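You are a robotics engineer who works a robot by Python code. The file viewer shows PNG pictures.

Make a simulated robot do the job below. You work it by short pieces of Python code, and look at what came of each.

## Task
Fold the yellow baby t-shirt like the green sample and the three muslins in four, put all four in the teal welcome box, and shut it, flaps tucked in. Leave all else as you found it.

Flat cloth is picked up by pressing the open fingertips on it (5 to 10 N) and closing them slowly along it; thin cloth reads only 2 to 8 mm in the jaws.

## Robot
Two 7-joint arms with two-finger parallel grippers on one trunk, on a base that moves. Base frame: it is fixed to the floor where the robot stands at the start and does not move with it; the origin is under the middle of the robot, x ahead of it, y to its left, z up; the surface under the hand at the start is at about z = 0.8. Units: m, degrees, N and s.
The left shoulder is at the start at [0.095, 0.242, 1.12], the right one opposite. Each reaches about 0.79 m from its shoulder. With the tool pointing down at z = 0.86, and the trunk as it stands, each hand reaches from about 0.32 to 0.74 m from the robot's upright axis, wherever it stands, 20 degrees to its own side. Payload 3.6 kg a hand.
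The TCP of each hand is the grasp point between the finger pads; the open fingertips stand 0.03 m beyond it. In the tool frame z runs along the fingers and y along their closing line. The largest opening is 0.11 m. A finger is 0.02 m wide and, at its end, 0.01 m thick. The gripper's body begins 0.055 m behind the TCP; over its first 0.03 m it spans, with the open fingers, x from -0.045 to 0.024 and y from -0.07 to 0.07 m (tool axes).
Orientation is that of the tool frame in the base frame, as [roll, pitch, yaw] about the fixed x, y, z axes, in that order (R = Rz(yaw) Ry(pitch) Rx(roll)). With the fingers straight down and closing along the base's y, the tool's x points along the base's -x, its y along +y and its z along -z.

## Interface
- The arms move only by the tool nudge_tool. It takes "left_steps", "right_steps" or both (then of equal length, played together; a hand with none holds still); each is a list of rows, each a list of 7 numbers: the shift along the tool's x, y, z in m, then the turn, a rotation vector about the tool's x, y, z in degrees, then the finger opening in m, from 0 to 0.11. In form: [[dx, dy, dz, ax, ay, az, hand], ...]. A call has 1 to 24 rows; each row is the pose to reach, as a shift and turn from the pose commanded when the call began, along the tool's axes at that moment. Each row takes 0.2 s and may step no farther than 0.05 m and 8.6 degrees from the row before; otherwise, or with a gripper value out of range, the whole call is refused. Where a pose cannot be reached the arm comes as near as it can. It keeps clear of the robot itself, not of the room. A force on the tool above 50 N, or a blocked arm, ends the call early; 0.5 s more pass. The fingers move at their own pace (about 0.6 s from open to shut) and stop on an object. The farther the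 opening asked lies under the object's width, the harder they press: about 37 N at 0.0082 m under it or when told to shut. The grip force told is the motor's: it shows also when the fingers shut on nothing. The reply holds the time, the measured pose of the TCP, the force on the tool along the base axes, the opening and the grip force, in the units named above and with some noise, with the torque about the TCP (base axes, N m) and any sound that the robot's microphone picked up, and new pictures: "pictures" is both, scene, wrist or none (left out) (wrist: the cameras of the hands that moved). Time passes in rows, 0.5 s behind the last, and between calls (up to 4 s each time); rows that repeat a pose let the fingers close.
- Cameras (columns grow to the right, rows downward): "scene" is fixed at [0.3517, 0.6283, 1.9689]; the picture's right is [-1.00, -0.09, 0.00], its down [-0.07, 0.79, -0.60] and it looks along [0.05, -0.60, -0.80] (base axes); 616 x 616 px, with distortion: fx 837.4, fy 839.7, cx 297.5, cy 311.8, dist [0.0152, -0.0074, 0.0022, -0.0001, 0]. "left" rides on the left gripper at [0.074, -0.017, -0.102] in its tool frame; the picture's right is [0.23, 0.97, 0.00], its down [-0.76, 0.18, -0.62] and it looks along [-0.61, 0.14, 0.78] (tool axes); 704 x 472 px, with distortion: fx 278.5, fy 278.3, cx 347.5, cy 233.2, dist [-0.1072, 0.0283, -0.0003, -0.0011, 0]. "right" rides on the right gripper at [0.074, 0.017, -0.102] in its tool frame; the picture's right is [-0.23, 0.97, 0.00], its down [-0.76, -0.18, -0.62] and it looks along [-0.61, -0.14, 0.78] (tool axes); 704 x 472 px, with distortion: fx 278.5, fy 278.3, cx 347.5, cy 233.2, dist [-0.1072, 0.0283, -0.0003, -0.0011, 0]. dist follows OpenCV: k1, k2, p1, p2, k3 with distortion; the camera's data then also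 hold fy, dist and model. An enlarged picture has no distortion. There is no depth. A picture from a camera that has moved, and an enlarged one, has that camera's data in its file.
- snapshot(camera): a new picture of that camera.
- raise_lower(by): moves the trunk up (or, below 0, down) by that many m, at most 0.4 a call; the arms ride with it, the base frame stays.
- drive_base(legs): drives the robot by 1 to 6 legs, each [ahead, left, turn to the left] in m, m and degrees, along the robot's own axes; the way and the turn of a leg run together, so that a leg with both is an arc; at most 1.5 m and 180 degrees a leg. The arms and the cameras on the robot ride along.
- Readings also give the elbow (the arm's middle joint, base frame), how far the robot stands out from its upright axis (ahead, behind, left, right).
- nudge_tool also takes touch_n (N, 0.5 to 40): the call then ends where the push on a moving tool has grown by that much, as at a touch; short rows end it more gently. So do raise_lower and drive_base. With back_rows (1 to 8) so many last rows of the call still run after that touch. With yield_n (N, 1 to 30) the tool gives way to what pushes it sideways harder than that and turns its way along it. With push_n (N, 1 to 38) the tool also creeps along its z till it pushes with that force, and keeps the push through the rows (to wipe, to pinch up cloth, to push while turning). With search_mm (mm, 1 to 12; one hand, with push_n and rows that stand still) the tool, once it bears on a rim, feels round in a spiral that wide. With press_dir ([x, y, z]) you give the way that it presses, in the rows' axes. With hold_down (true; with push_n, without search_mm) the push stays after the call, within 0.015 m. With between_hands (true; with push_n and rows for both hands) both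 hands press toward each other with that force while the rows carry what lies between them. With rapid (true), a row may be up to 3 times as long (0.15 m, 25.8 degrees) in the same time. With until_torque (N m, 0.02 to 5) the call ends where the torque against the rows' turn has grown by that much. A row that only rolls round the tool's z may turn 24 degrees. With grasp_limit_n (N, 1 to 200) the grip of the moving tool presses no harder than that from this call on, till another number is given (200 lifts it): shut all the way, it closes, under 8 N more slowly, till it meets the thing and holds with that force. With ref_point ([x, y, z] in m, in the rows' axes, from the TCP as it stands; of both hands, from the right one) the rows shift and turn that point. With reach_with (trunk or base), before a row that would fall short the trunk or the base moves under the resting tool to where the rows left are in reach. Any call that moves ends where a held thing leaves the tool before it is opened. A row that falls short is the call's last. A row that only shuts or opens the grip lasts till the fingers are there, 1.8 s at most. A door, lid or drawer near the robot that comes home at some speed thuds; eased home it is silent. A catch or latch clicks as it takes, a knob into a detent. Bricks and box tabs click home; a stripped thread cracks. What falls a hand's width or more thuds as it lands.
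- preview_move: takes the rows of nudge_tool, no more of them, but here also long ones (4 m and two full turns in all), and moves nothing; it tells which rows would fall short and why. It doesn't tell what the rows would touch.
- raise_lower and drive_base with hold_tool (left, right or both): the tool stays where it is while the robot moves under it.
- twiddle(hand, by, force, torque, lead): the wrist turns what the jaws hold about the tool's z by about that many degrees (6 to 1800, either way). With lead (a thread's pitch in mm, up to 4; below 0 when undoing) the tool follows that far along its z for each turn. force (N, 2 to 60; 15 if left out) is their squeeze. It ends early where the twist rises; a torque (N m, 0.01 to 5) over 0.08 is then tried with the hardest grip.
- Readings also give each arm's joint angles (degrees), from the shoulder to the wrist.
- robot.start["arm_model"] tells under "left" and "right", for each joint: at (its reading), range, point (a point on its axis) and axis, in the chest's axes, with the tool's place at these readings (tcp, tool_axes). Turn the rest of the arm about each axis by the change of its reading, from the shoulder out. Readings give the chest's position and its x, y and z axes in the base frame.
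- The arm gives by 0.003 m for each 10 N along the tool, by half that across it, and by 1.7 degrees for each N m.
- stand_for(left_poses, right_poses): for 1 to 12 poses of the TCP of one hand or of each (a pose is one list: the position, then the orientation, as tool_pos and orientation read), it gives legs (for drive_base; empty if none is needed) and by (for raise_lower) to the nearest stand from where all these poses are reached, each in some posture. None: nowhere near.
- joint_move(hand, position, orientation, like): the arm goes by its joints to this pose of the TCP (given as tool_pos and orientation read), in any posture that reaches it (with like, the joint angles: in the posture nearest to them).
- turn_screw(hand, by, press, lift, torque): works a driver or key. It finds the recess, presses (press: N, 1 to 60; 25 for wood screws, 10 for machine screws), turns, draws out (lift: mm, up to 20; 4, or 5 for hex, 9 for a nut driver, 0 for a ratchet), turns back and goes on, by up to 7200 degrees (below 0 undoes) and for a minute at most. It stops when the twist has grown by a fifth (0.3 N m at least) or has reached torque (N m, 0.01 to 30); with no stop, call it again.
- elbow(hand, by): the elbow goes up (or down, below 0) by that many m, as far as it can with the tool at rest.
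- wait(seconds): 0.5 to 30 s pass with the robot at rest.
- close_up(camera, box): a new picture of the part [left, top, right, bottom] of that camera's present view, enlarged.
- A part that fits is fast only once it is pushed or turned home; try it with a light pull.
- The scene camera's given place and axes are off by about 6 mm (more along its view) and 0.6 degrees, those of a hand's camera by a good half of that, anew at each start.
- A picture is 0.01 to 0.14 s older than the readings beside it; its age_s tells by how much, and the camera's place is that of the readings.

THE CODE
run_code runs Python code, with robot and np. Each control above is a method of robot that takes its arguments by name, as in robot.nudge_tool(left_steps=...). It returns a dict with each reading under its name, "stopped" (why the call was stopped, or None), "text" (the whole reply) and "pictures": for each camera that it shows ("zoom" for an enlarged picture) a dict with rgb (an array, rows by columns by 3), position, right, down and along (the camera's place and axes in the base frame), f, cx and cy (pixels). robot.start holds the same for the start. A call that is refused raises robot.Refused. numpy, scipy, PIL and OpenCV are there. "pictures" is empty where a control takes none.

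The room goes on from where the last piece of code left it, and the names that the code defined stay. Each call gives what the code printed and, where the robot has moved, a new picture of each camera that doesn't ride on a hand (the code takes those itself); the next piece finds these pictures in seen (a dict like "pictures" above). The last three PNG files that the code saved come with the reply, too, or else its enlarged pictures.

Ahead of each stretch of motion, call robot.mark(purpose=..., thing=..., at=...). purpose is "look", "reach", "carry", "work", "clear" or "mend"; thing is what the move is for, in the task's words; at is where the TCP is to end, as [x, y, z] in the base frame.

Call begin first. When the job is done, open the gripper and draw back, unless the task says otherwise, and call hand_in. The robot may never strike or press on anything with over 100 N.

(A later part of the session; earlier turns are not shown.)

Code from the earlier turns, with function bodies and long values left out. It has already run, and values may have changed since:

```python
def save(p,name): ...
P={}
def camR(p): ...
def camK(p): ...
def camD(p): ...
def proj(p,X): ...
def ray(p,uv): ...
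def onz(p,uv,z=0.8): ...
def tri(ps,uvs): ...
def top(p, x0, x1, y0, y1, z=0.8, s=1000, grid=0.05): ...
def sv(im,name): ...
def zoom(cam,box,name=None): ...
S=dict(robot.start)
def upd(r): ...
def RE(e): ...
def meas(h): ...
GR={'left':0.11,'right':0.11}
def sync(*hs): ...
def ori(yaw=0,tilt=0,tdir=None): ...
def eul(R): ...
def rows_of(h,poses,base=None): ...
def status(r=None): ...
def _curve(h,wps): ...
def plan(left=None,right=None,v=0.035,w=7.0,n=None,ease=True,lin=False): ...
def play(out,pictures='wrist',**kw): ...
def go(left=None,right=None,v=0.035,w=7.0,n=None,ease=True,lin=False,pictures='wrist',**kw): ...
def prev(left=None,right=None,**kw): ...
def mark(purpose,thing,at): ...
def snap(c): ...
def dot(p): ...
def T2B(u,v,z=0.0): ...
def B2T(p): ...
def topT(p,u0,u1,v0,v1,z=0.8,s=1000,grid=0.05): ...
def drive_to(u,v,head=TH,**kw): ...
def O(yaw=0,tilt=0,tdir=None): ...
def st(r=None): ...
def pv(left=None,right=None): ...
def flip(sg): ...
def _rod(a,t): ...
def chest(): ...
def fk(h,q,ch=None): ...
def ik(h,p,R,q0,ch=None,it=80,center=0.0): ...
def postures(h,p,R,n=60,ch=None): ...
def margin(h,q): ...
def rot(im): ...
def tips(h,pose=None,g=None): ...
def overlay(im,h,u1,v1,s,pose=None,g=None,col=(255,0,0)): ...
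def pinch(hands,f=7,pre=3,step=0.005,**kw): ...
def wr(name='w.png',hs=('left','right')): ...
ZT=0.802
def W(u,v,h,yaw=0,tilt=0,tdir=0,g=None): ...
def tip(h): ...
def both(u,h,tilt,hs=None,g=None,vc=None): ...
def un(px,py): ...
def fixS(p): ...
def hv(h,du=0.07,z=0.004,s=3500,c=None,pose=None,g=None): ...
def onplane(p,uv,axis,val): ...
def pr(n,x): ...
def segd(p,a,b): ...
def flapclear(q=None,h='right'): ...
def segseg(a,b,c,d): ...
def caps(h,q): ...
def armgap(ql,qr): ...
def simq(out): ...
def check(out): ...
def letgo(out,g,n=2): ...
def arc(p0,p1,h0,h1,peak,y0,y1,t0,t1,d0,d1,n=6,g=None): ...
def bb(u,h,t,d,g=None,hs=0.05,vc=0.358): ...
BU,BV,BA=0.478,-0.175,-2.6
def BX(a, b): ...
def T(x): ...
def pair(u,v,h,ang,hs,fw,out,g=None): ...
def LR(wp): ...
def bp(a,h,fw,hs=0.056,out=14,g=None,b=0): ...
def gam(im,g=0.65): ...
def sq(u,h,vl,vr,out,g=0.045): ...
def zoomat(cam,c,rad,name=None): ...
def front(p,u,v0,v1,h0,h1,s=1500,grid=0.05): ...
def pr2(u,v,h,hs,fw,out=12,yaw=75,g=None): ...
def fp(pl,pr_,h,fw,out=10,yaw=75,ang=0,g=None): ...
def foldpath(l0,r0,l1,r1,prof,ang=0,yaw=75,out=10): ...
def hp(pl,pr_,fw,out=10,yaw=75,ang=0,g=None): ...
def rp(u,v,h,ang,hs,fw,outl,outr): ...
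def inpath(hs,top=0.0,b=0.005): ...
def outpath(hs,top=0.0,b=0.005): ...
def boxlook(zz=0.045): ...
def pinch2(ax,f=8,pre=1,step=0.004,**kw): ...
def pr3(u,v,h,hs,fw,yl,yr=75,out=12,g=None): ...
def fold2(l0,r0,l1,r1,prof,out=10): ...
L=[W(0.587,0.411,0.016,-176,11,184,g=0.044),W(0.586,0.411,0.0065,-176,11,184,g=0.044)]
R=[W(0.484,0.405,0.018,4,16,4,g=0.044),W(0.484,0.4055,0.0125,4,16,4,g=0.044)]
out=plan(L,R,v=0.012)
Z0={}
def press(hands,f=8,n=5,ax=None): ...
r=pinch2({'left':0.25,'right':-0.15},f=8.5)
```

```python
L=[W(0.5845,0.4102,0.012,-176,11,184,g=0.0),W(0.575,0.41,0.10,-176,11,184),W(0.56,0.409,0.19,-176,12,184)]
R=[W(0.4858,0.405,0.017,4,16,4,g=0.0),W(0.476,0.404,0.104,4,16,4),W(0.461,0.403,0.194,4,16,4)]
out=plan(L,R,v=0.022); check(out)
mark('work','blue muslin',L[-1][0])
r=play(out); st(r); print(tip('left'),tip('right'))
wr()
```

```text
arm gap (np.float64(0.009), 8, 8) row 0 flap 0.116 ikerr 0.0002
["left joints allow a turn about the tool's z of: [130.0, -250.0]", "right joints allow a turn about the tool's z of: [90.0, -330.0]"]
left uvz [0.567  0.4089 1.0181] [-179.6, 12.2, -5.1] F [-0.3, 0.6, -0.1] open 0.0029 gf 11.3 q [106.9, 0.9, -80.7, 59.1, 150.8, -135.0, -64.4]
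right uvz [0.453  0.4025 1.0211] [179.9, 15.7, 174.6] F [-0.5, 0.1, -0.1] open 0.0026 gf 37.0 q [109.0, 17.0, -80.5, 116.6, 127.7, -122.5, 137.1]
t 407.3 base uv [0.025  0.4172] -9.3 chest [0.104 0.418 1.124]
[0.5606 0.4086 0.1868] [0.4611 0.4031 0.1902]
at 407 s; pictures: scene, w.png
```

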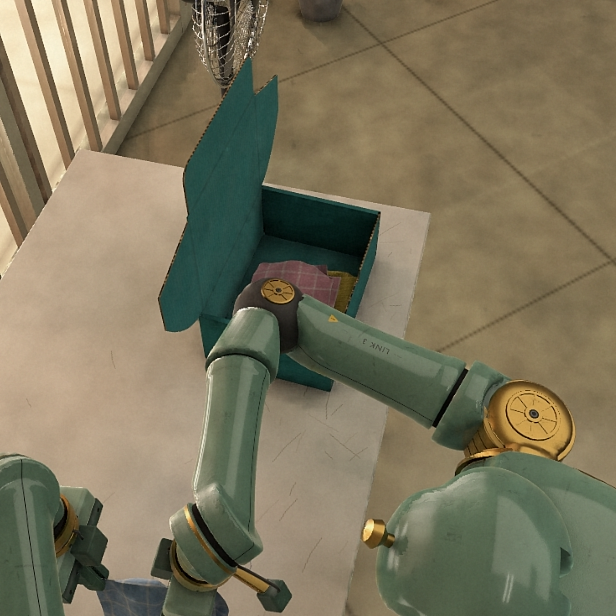

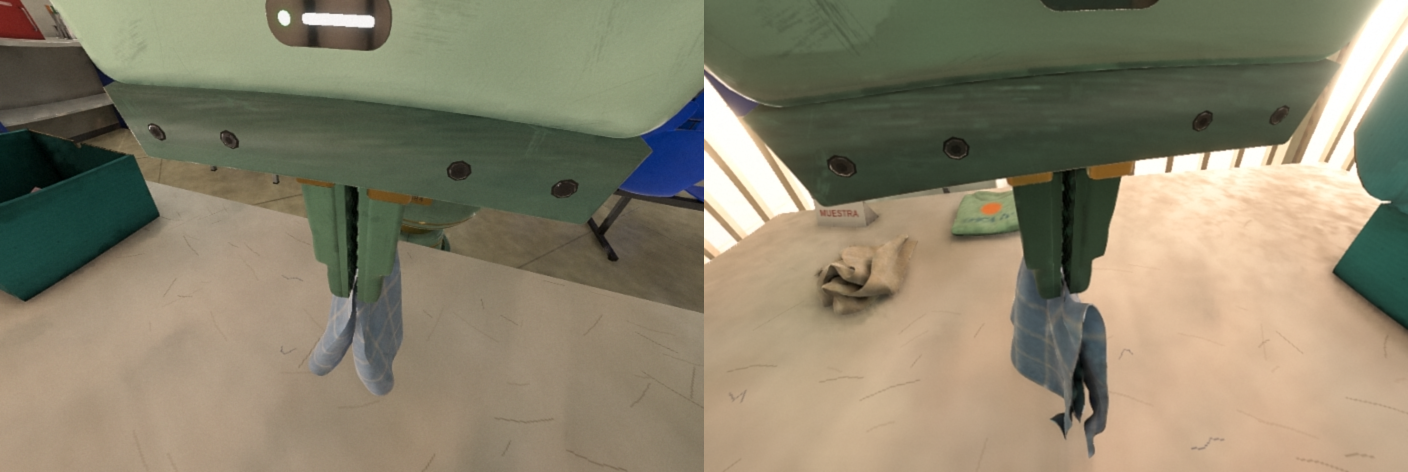

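```python
HS=0.0505
wp=[rp(0.502,0.407,0.225,-64,HS,5,13,15),rp(0.485,0.412,0.27,-34,HS,15,14,14),rp(0.47,0.417,0.30,BA,HS,25,14,14)]
L,R=LR(wp)
out=plan(L,R,v=0.03,w=7); check(out); prev(L,R,v=0.03,w=7)
```

```text
arm gap (np.float64(0.011), 8, 8) row 11 flap 0.125 ikerr 0.0002
14 rows: every row is in reach
at 408 s; pictures: scene
```

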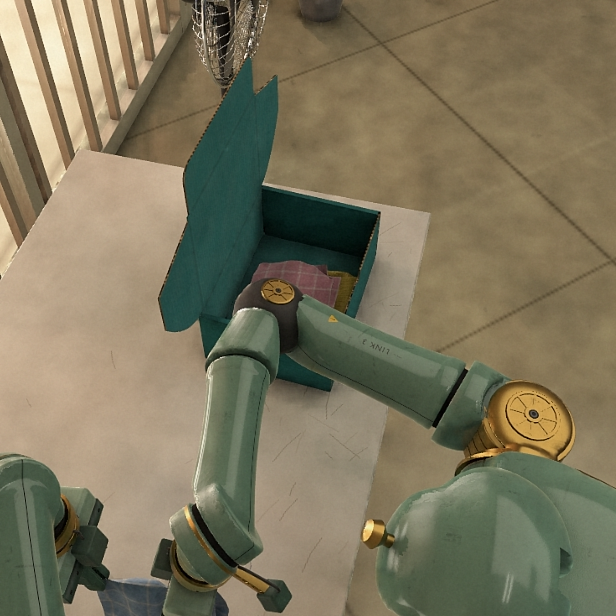

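```python
mark('carry','blue muslin',L[-1][0])
r=play(out); st(r); print(tip('left'),tip('right'))
wr(); z=zoom('scene',[80,420,330,616],'z1.png')
```

```text
["left joints allow a turn about the tool's z of: [240.0, -170.0]", "right joints allow a turn about the tool's z of: [160.0, -250.0]"]
left uvz [0.46   0.4736 1.1247] [154.8, 12.3, 75.5] F [-0.5, -0.2, -0.8] open 0.0026 gf 11.2 q [132.5, 32.7, -86.7, 121.9, 126.3, -95.3, 28.7]
right uvz [0.4549 0.3599 1.124 ] [-154.4, 14.9, -99.0] F [-0.4, 0.4, -0.2] open 0.0026 gf 36.4 q [104.6, 25.4, -56.3, 124.5, 134.7, -136.2, 58.4]
t 411.2 base uv [0.025  0.4172] -9.3 chest [0.103 0.419 1.125]
[0.4722 0.4666 0.2962] [0.4678 0.367  0.2959]
at 412 s; pictures: scene, w.png, z1.png
```

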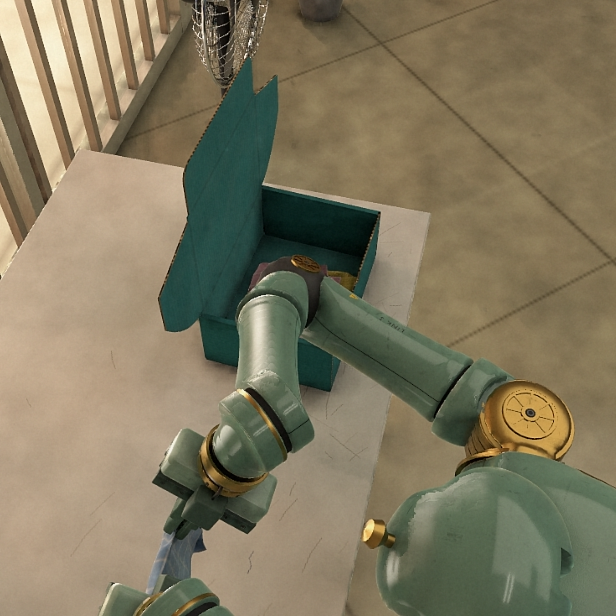

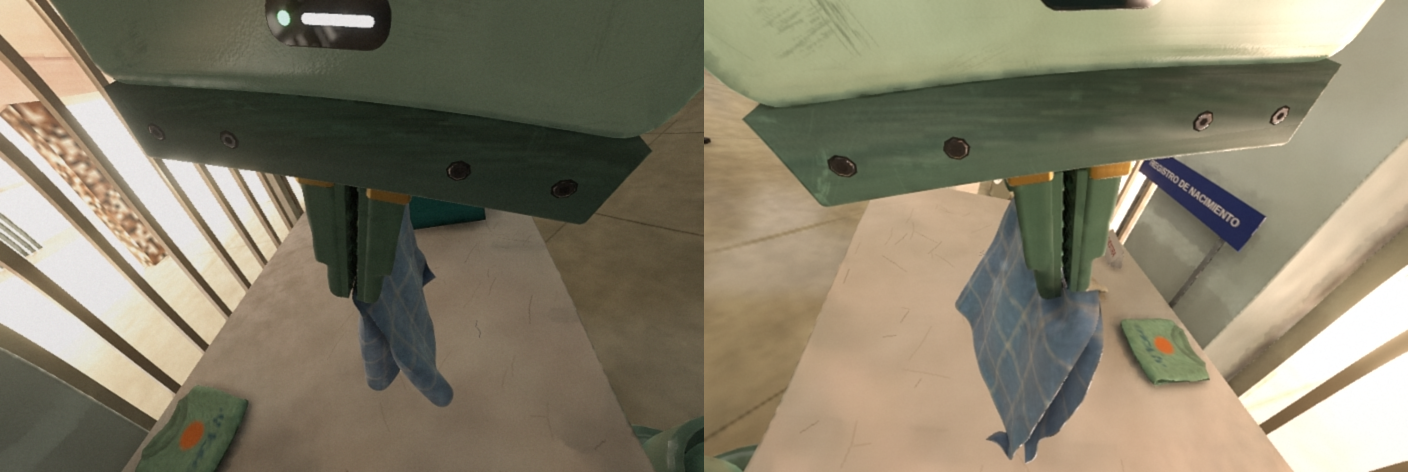

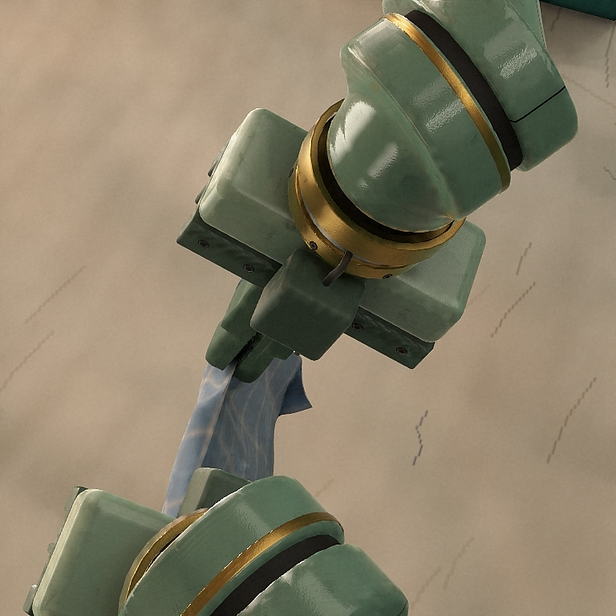

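```python
print(S['left_elbow'],S['right_elbow'])
mark('carry','blue muslin',T2B(0.415,-0.115,1.125))
r=drive_to(-0.02,-0.168); st(r); print(tip('left'),tip('right'))
snap('left');snap('right');wr()
```

```text
[0.487, 0.7349, 1.264] [0.419, -0.0029, 1.151]
left uvz [ 0.4162 -0.1021  1.1251] [154.8, 12.2, 75.5] F [-0.3, -0.5, -0.8] open 0.0026 gf 10.9 q [132.4, 32.6, -86.7, 121.8, 126.4, -95.3, 28.6]
right uvz [ 0.4105 -0.2155  1.1242] [-154.5, 14.8, -98.6] F [-0.5, 0.4, -0.2] open 0.0026 gf 37.0 q [104.6, 25.5, -56.1, 124.5, 135.0, -136.2, 57.9]
t 415.8 base uv [-0.0176 -0.1573] -9.3 chest [ 0.059 -0.157  1.125]
[ 0.4284 -0.109   0.2966] [ 0.4234 -0.2084  0.296 ]
at 416 s; pictures: scene, w.png
```

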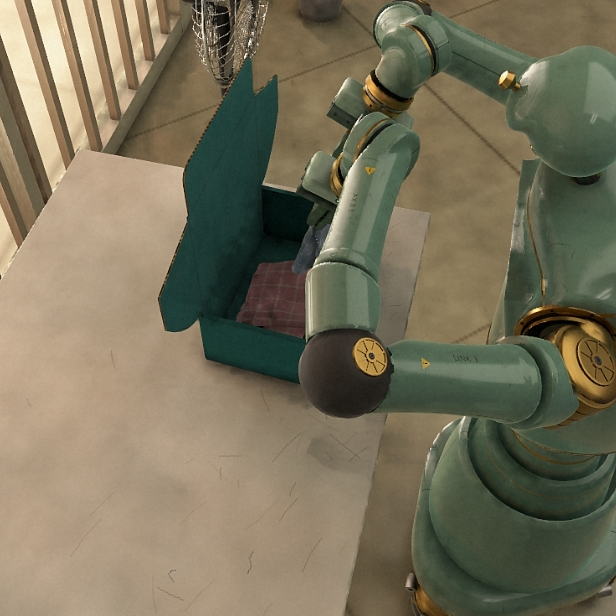

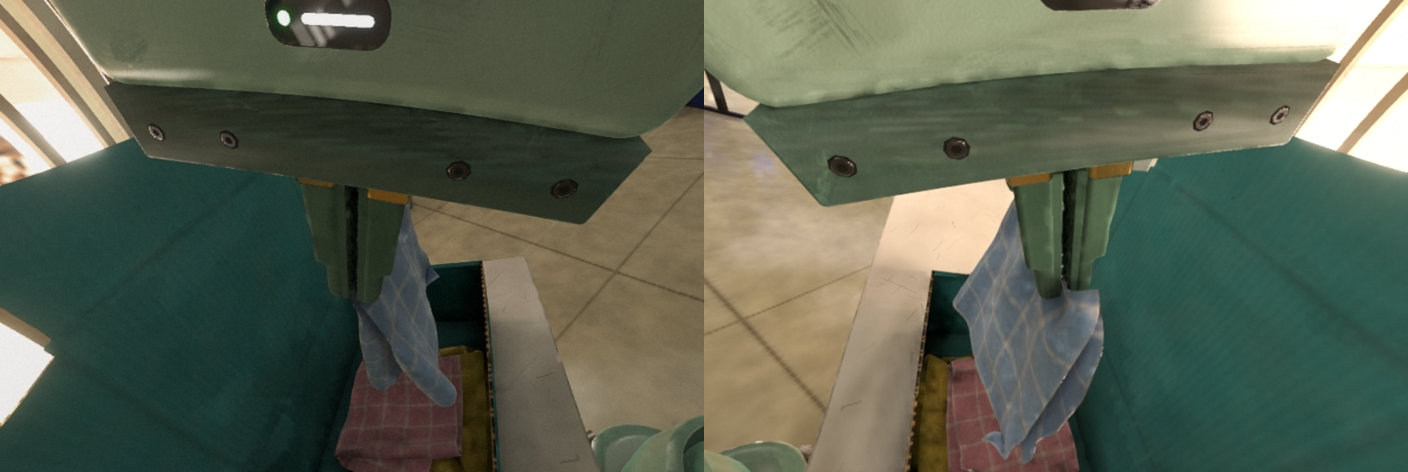

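```python
a=T(onz(P['left'],un(481,262),ZT+0.12)); b=T(onz(P['right'],un(932-704,270),ZT+0.12)); print(a,b,BX(-0.107,-0.148),BX(-0.107,0.148))
def inpath(hs,top=0.0,b=0.005,out=14):
    return LR([bp(a,h,fw,hs,out,b=b) for a,h,fw in[(-0.125,0.275,12),(-0.15,0.225,5),(-0.143,0.18,3),(-0.09,0.155+top*.2,3),(-0.03,0.128+top*.5,6),(0.02,0.092+top*.8,14),(0.060,0.068+top,20)]])
L,R=inpath(HS,0.012,0.018)
out=plan(L,R,v=0.026); check(out); prev(L,R,v=0.026)
```

```text
[ 0.362 -0.307  0.12 ] [ 0.373 -0.003  0.12 ] (np.float64(0.3593964267892639), np.float64(-0.3089938045991956)) (np.float64(0.372823871275523), np.float64(-0.013298515941144062))
arm gap (np.float64(0.01), 8, 8) row 0 flap 0.192 ikerr 0.0
17 rows: every row is in reach
at 416 s; pictures: scene
```

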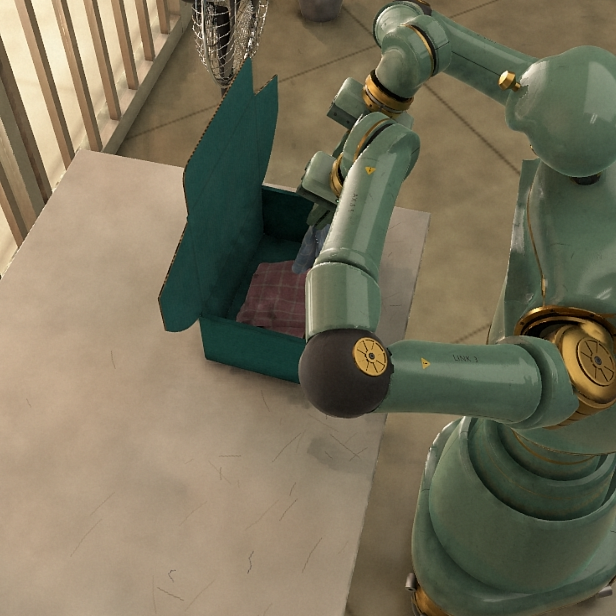

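```python
L,R=inpath(HS,0.012,0.019)
out=plan(L,R,v=0.026)
mark('carry','blue muslin',L[-1][0])
r=play(out); st(r); print(tip('left'),tip('right'))
wr(); zl,zr=boxlook(0.055)
```

```text
["left joints allow a turn about the tool's z of: [180.0, -160.0]", "right joints allow a turn about the tool's z of: [170.0, -190.0]"]
left uvz [ 0.5265 -0.0917  0.9093] [159.8, 13.6, 75.7] F [-0.8, 0.2, -0.9] open 0.0026 gf 11.0 q [99.2, 31.5, -93.4, 105.7, 93.3, -79.0, 7.8]
right uvz [ 0.5209 -0.2066  0.9089] [-159.7, 13.4, -99.3] F [-0.7, 0.2, 0.2] open 0.0026 gf 36.8 q [61.8, 16.2, -47.2, 106.5, 87.3, -127.8, 17.4]
t 419.8 base uv [-0.0175 -0.1571] -9.3 chest [ 0.06  -0.156  1.125]
[ 0.5363 -0.0992  0.0799] [ 0.5313 -0.2001  0.0795]
at 420 s; pictures: scene, w.png, z2.png, t1.png
```

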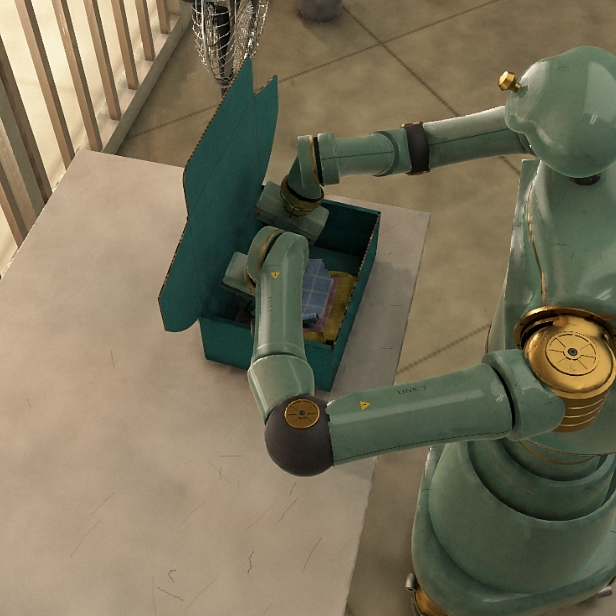

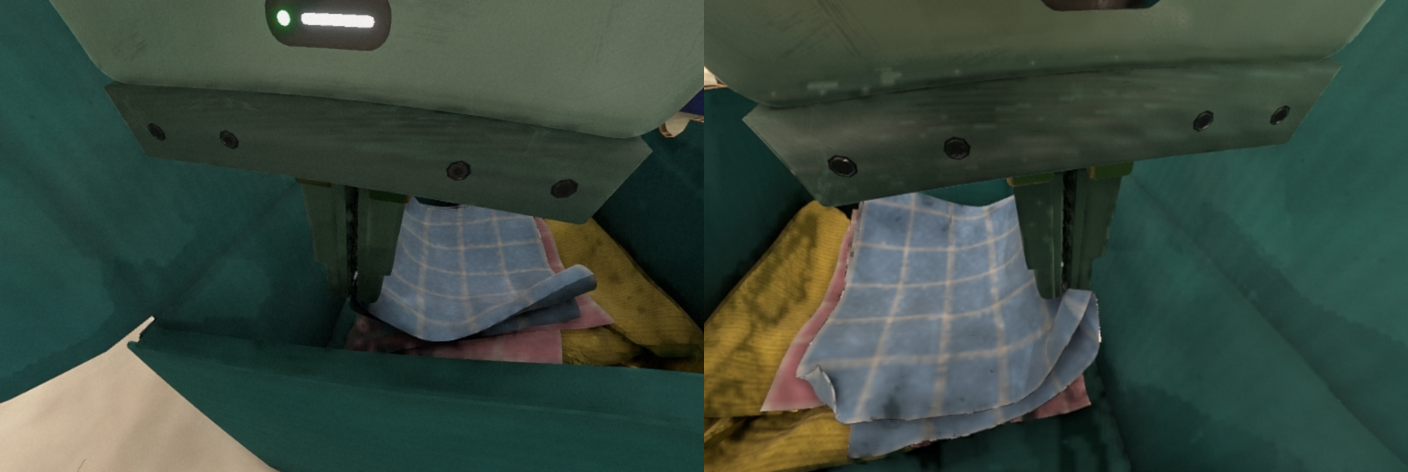

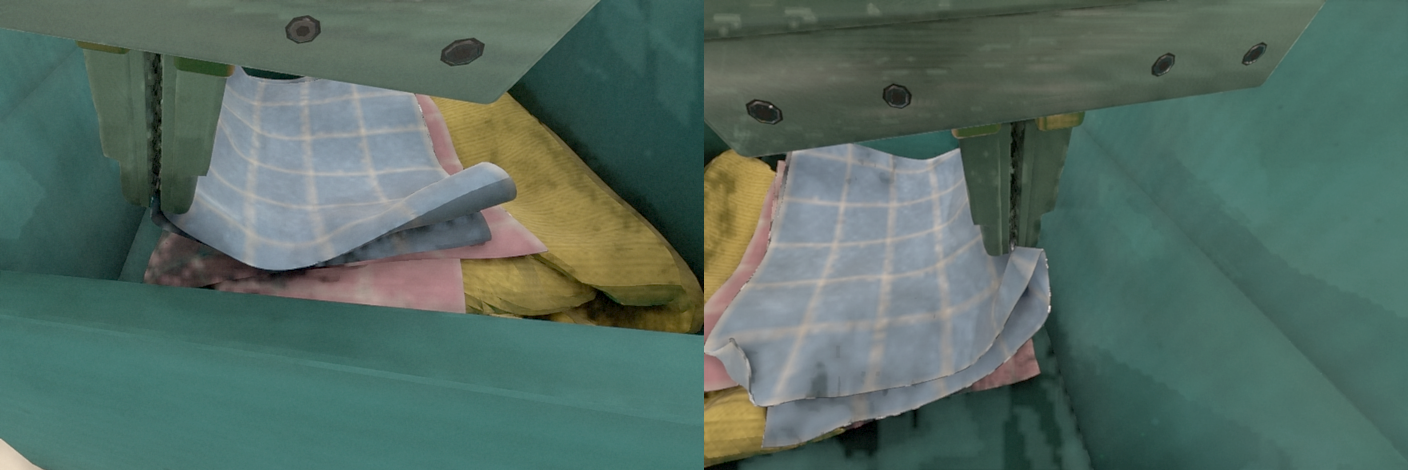

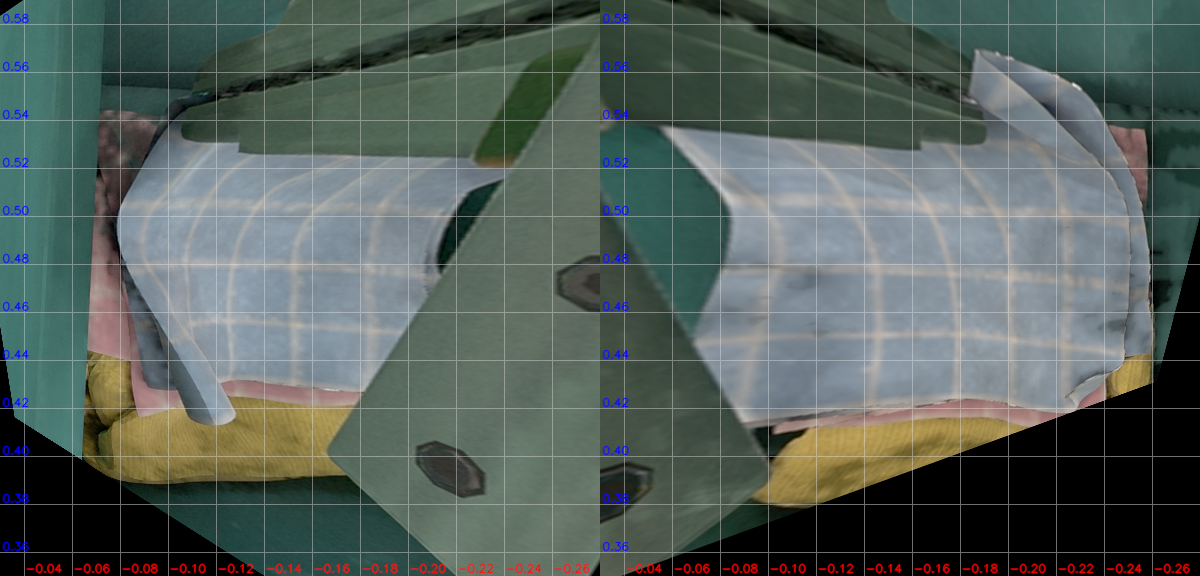

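```python
def outpath(hs,top=0.0,b=0.005):
    return LR([bp(0.058,0.10+top,20,hs+0.007,14,g=0.022,b=b),bp(0.02,0.18,12,0.085,11,b=b*0.7),bp(-0.025,0.23,2,0.115,7,g=0.04,b=0.005)])
L,R=outpath(HS,0.012,0.019)
out=letgo(plan(L,R,v=0.028),0.022,3); check(out)
mark('clear','blue muslin',L[-1][0])
r=play(out); st(r); print(tip('left'),tip('right'))
zl,zr=boxlook(0.055)
```

```text
arm gap (np.float64(0.012), 8, 8) row 0 flap 0.191 ikerr 0.0
["left joints allow a turn about the tool's z of: [230.0, -200.0]", "right joints allow a turn about the tool's z of: [190.0, -230.0]"]
left uvz [ 0.4524 -0.0403  1.062 ] [177.7, 7.0, 78.1] F [-0.6, 0.7, -0.5] open 0.0395 gf 0.1 q [124.3, 36.0, -93.5, 107.4, 143.3, -104.6, 11.8]
right uvz [ 0.4417 -0.2773  1.0621] [-177.8, 7.1, -101.8] F [-0.3, 0.0, -0.1] open 0.0403 gf 0.0 q [101.9, 34.4, -65.0, 110.8, 148.1, -134.3, 40.5]
t 422.8 base uv [-0.0175 -0.1571] -9.3 chest [ 0.06  -0.156  1.125]
[ 0.4534 -0.044   0.2302] [ 0.443  -0.2736  0.2304]
at 423 s; pictures: scene, z2.png, t1.png
```

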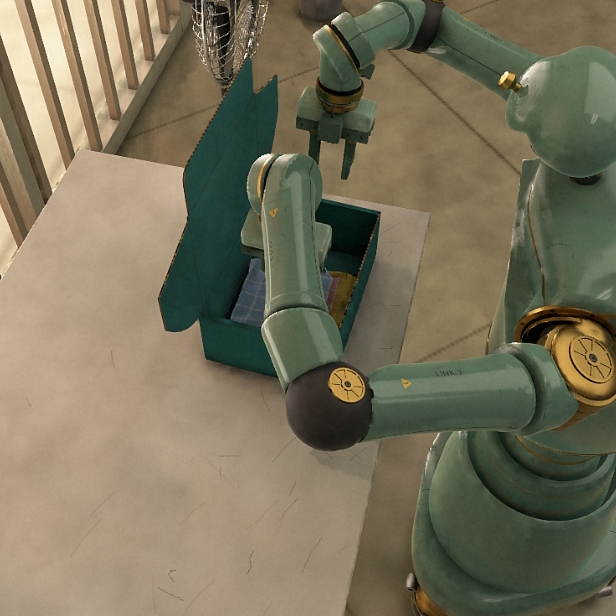

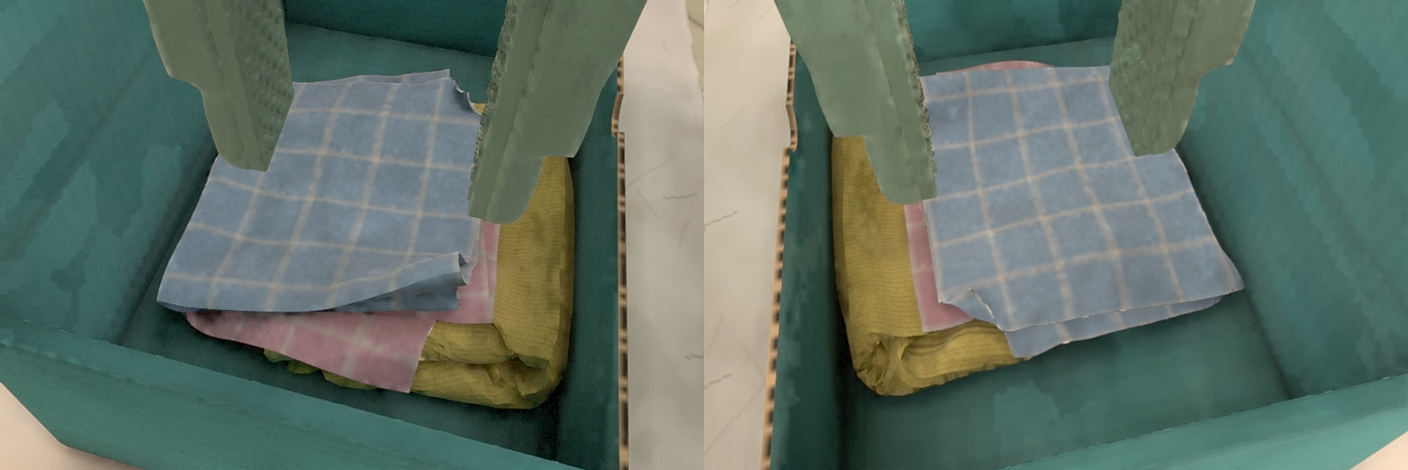

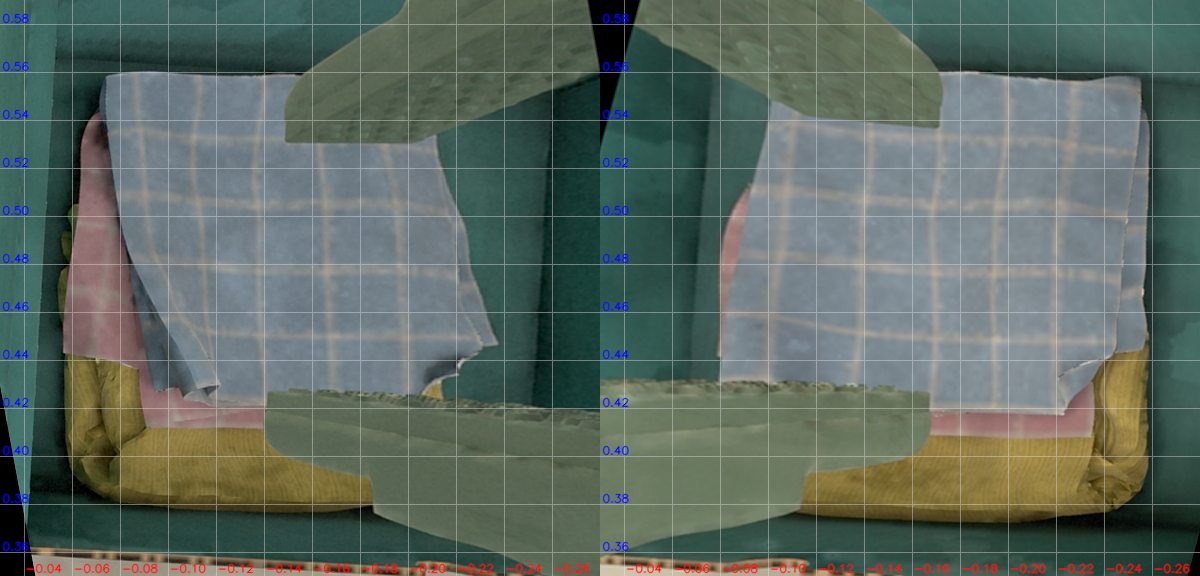

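```python
mark('reach','beige muslin',T2B(0.50,0.82,1.06))
r=drive_to(0.028,0.71); st(r); print(tip('left'),tip('right'))
snap('left');snap('right');wr()
zl=zoomat('left',(0.73,0.705,0.02),0.12); zr=zoomat('right',(0.73,0.705,0.02),0.12)
sv(gam(np.hstack([rot(zl['rgb'])[:470],rot(zr['rgb'])[:470]])),'z2.png')
sv(gam(np.hstack([topT(p,0.60,0.86,0.58,0.84,z=ZT+0.01,s=2600,grid=0.02) for p in(zl,zr)])),'t1.png')
```

```text
left uvz [0.5081 0.8223 1.062 ] [177.8, 6.9, 76.9] F [-0.5, 0.2, -0.1] open 0.0395 gf 0.1 q [124.3, 35.9, -93.5, 107.3, 143.4, -104.7, 11.9]
right uvz [0.4924 0.5859 1.0616] [-177.8, 7.1, -103.0] F [-0.5, 0.2, 0.0] open 0.0403 gf 0.1 q [101.9, 34.5, -65.0, 110.8, 148.1, -134.3, 40.4]
t 427.9 base uv [0.0366 0.7142] -10.5 chest [0.113 0.715 1.125]
[0.509  0.8186 0.2302] [0.4938 0.5895 0.2299]
at 428 s; pictures: scene, w.png, z2.png, t1.png
```

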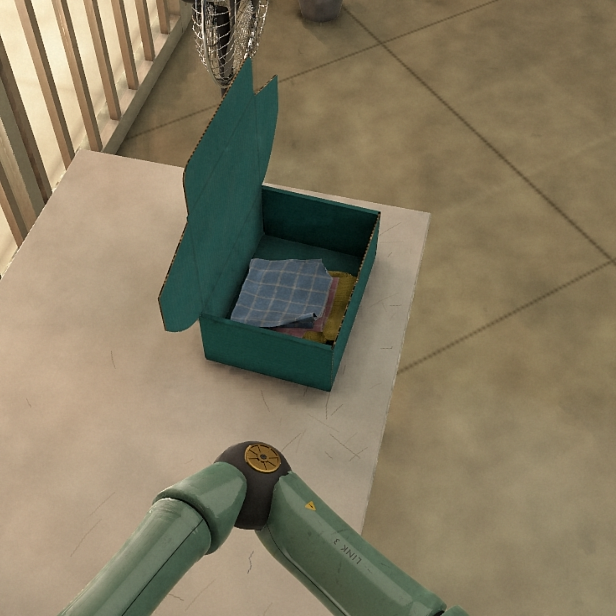

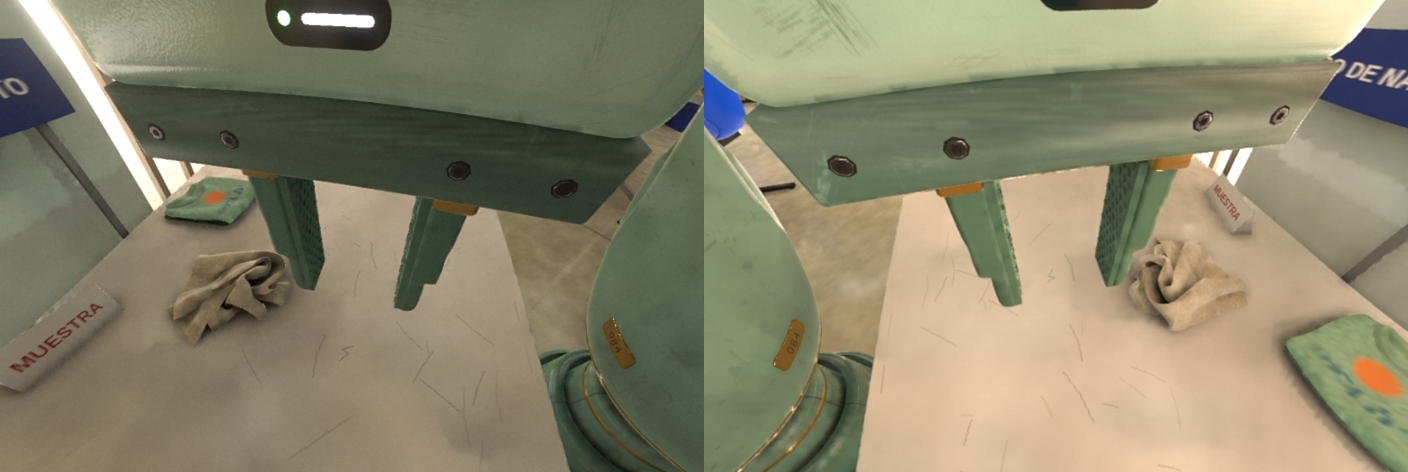

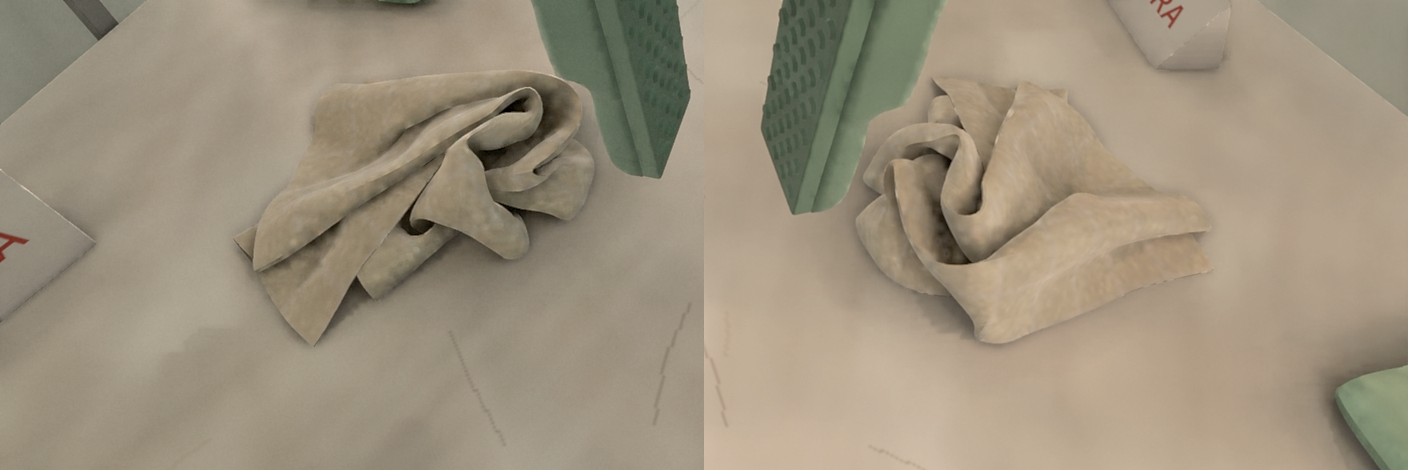

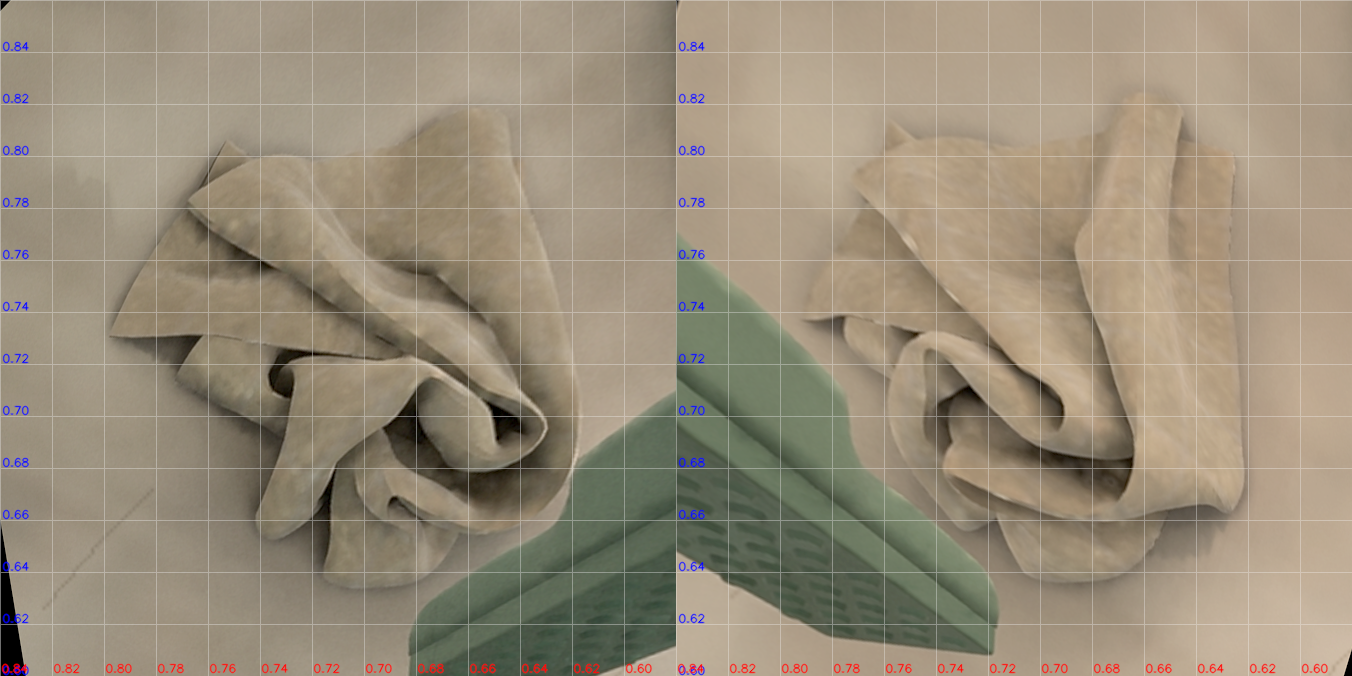

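```python
a=zoomat('right',(0.78,0.645,0.01),0.05); b=zoomat('left',(0.77,0.77,0.01),0.05)
c=zoomat('left',(0.68,0.72,0.02),0.06); d=zoomat('right',(0.67,0.68,0.02),0.06)
def ce(im):
    g=im.astype(float); lo,hi=np.percentile(g,1),np.percentile(g,99.5); return np.clip((g-lo)/(hi-lo)*255,0,255).astype(np.uint8)
sv(np.hstack([ce(rot(b['rgb'])[:470]),ce(rot(a['rgb'])[:470])]),'z2.png')
sv(np.hstack([ce(rot(c['rgb'])[:470]),ce(rot(d['rgb'])[:470])]),'z3.png')
for nm,pl,pr_ in[('C1',(313,345),(933-704,78)),('P',(235,238),(1067-704,90)),('C3',(255,268),(1020-704,82)),('ridge',(322,88),(1200-704,200))]:
    def uz(z,px): return [z['rgb'].shape[1]-1-px[0],z['rgb'].shape[0]-1-px[1]]
    X,e=tri([zl,zr],[uz(zl,pl),uz(zr,pr_)]); print(nm,T(X),e)
print(T(onz(zr,uz(zr,(1213-704,270)),ZT+0.002)))
```

```text
C1 [0.739 0.795 0.004] [0.0029, 0.0029]
P [0.806 0.753 0.013] [0.003, 0.003]
C3 [0.783 0.767 0.014] [0.0021, 0.0021]
ridge [0.814 0.657 0.02 ] [0.0019, 0.0019]
[0.808 0.628 0.002]
at 428 s; pictures: z2.png, z3.png
```

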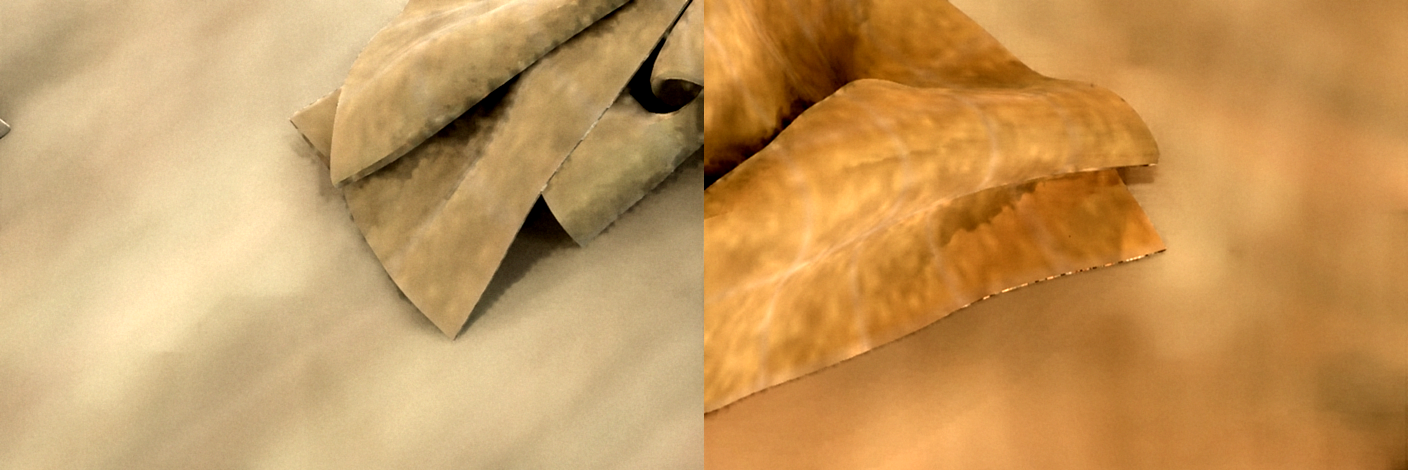

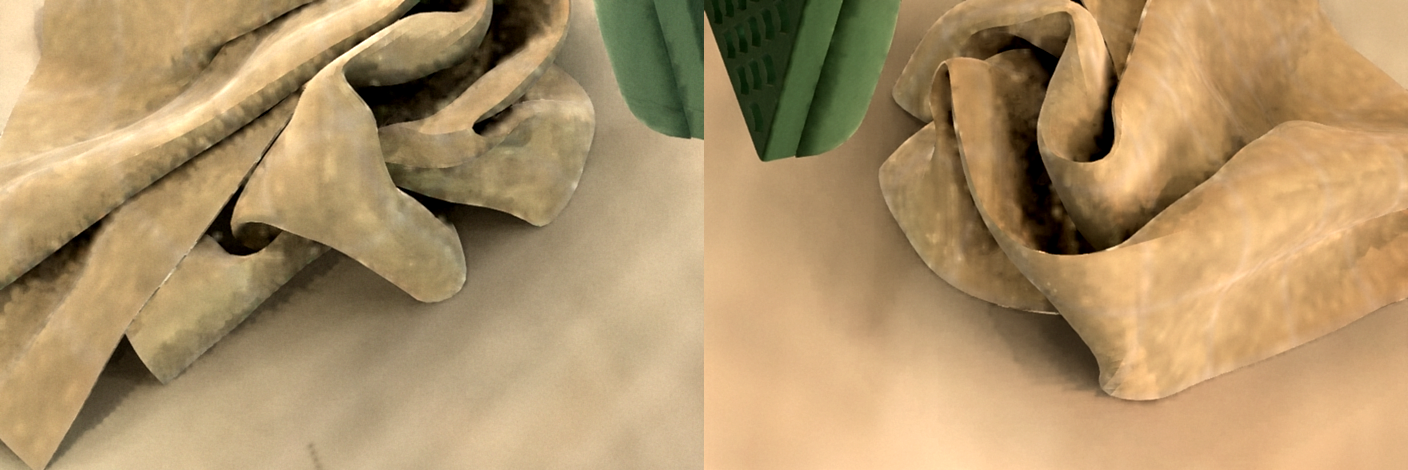

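```python
for tl in(10,15,20,25):
    L=[W(0.62,0.81,0.16,-40,10,0,g=0.031),W(0.735,0.772,0.07,18,tl,22,g=0.031),W(0.757,0.773,0.004,25,tl,25,g=0.031)]
    out=plan(L,None,v=0.035,w=7.5); check(out); r=prev(L,None,v=0.035,w=7.5)
    print(tl,np.round(simq(out)[-1][0]['left']))
r=pv(None,[W(0.782,0.634,0.005,90,0,0,g=0.03)])
```

```text
arm gap (np.float64(0.109), 8, 8) row 0 flap 0.264 ikerr 0.0267
18 rows: left hand would fall short: row 17, 18 (row 17: the arm is stretched; short by 0.037 m and 3.0 degrees; the last pose is in reach with the trunk moved by -0.15 m; with reach_with the robot looks for a place from which the rows are in reach)
10 [  96.   -8. -111.   21.  123.  -84.   81.]
arm gap (np.float64(0.109), 8, 8) row 0 flap 0.264 ikerr 0.0153
18 rows: left hand would fall short: row 17, 18 (row 17: the arm is stretched; short by 0.007 m and 1.0 degrees; the last pose is in reach with the trunk moved by -0.15 m; with reach_with the robot looks for a place from which the rows are in reach)
15 [  93.  -15. -112.    7.  120.  -82.   75.]
arm gap (np.float64(0.109), 8, 8) row 0 flap 0.264 ikerr 0.0002
18 rows: every row is in reach
20 [  94.  -14. -118.   14.  117.  -77.   81.]
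arm gap (np.float64(0.109), 8, 8) row 0 flap 0.264 ikerr 0.0002
19 rows: every row is in reach
25 [  98.   -8. -121.   33.  109.  -73.   94.]
right hand would fall short: row 1 (row 1: the arm is stretched; short by 0.087 m and 2.0 degrees; the last pose is in reach with the trunk moved by -0.2 m; with reach_with the robot looks for a place from which the rows are in reach)
at 428 s; pictures: scene
```

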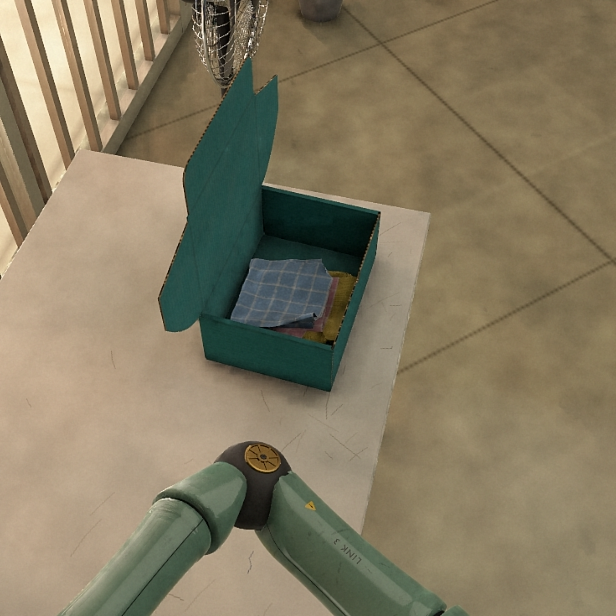

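```python
L=[W(0.62,0.815,0.17,-35,12,0,g=0.031),W(0.725,0.778,0.085,16,24,22,g=0.031),W(0.748,0.772,0.045,25,25,25,g=0.031)]
out=plan(L,None,v=0.035,w=7.8)
mark('reach','beige muslin',L[-1][0])
r=play(out); st(r); print(tip('left'))
snap('right'); wr()
zl=zoomat('left',(0.755,0.765,0.008),0.06)
sv(ce(rot(zl['rgb'])),'z2.png')
pose=W(0.757,0.773,0.004,25,25,25)[:2]
sv(ce(overlay(topT(zl,0.70,0.82,0.70,0.82,z=ZT+0.006,s=5000,grid=0.02),'left',0.82,0.82,5000,pose)),'t1.png')
```

```text
["left joints allow a turn about the tool's z of: [270.0, -80.0]"]
left uvz [0.7365 0.7663 0.8746] [179.9, 25.0, -164.2] F [-0.8, -0.3, -0.6] open 0.0307 gf 0.0 q [105.5, -3.5, -120.1, 44.5, 110.7, -76.8, 100.5]
right uvz [0.4923 0.5854 1.0617] [-177.8, 7.1, -103.0] F [-0.3, 0.3, 0.0] open 0.0403 gf 0.1 q [101.9, 34.5, -65.0, 110.8, 148.1, -134.3, 40.4]
t 431.7 base uv [0.0366 0.714 ] -10.5 chest [0.113 0.715 1.125]
[0.748  0.7717 0.0454]
at 432 s; pictures: scene, w.png, z2.png, t1.png
```

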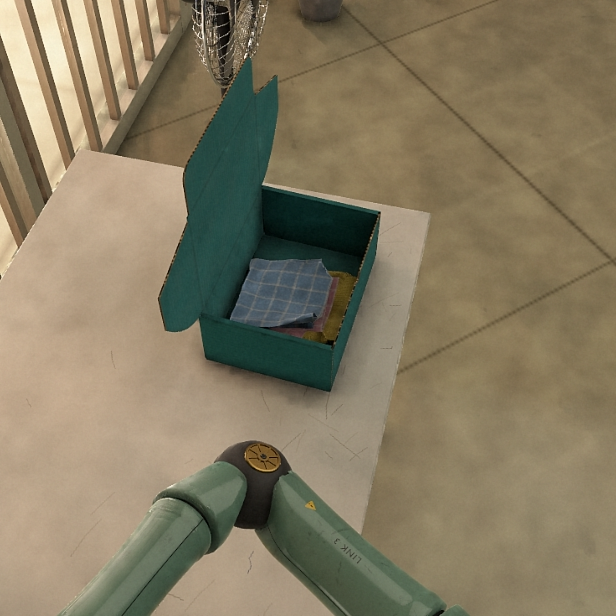

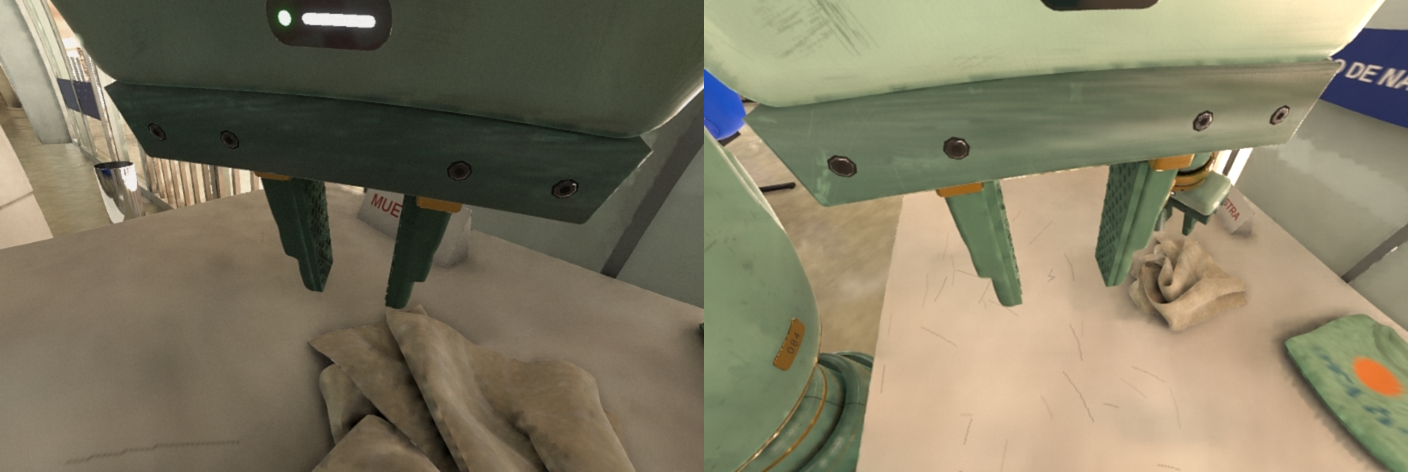

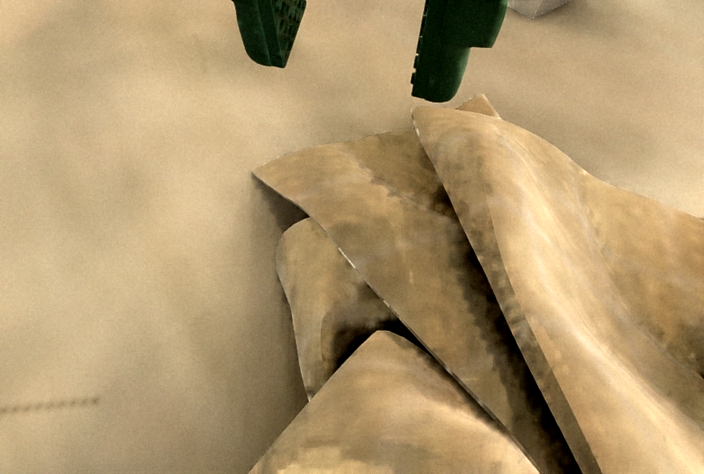

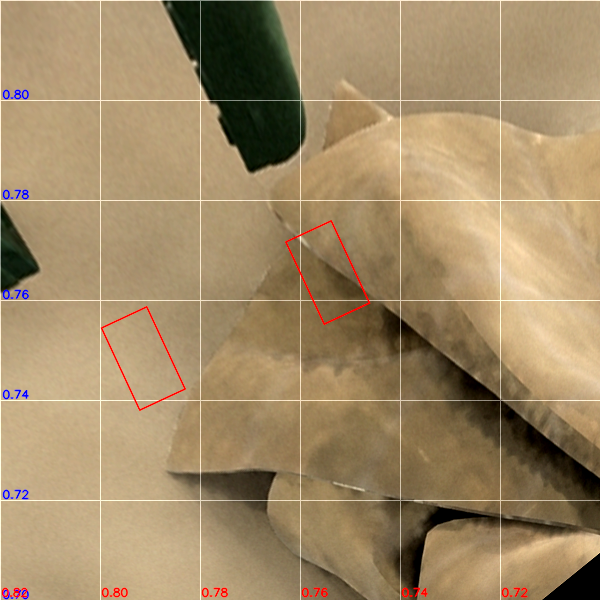

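```python
L=[W(0.7425,0.765,0.026,20,25,20,g=0.028),W(0.7435,0.765,0.013,18,25,18,g=0.028)]
out=plan(L,None,v=0.013); prev(L,None,v=0.013)
mark('reach','beige muslin',L[-1][0])
r=play(out); print(tip('left'),S['left_wrist_force'])
res=press(['left'],8,n=6)
snap('left'); zl=zoom('left',[703-460,471-380,703-250,471-240]); sv(ce(rot(zl['rgb'])),'z2.png')
```

```text
4 rows: every row is in reach
[0.7435 0.7642 0.0125] [-1.0, 0.1, -0.8]
left dF [-1.8  0.1 -7.7] dM [-0.11   0.003  0.029] share 0.74 [179.8, 25.0, -171.4] [0.7481 0.7657 0.0046]
at 434 s; pictures: scene, z2.png
```

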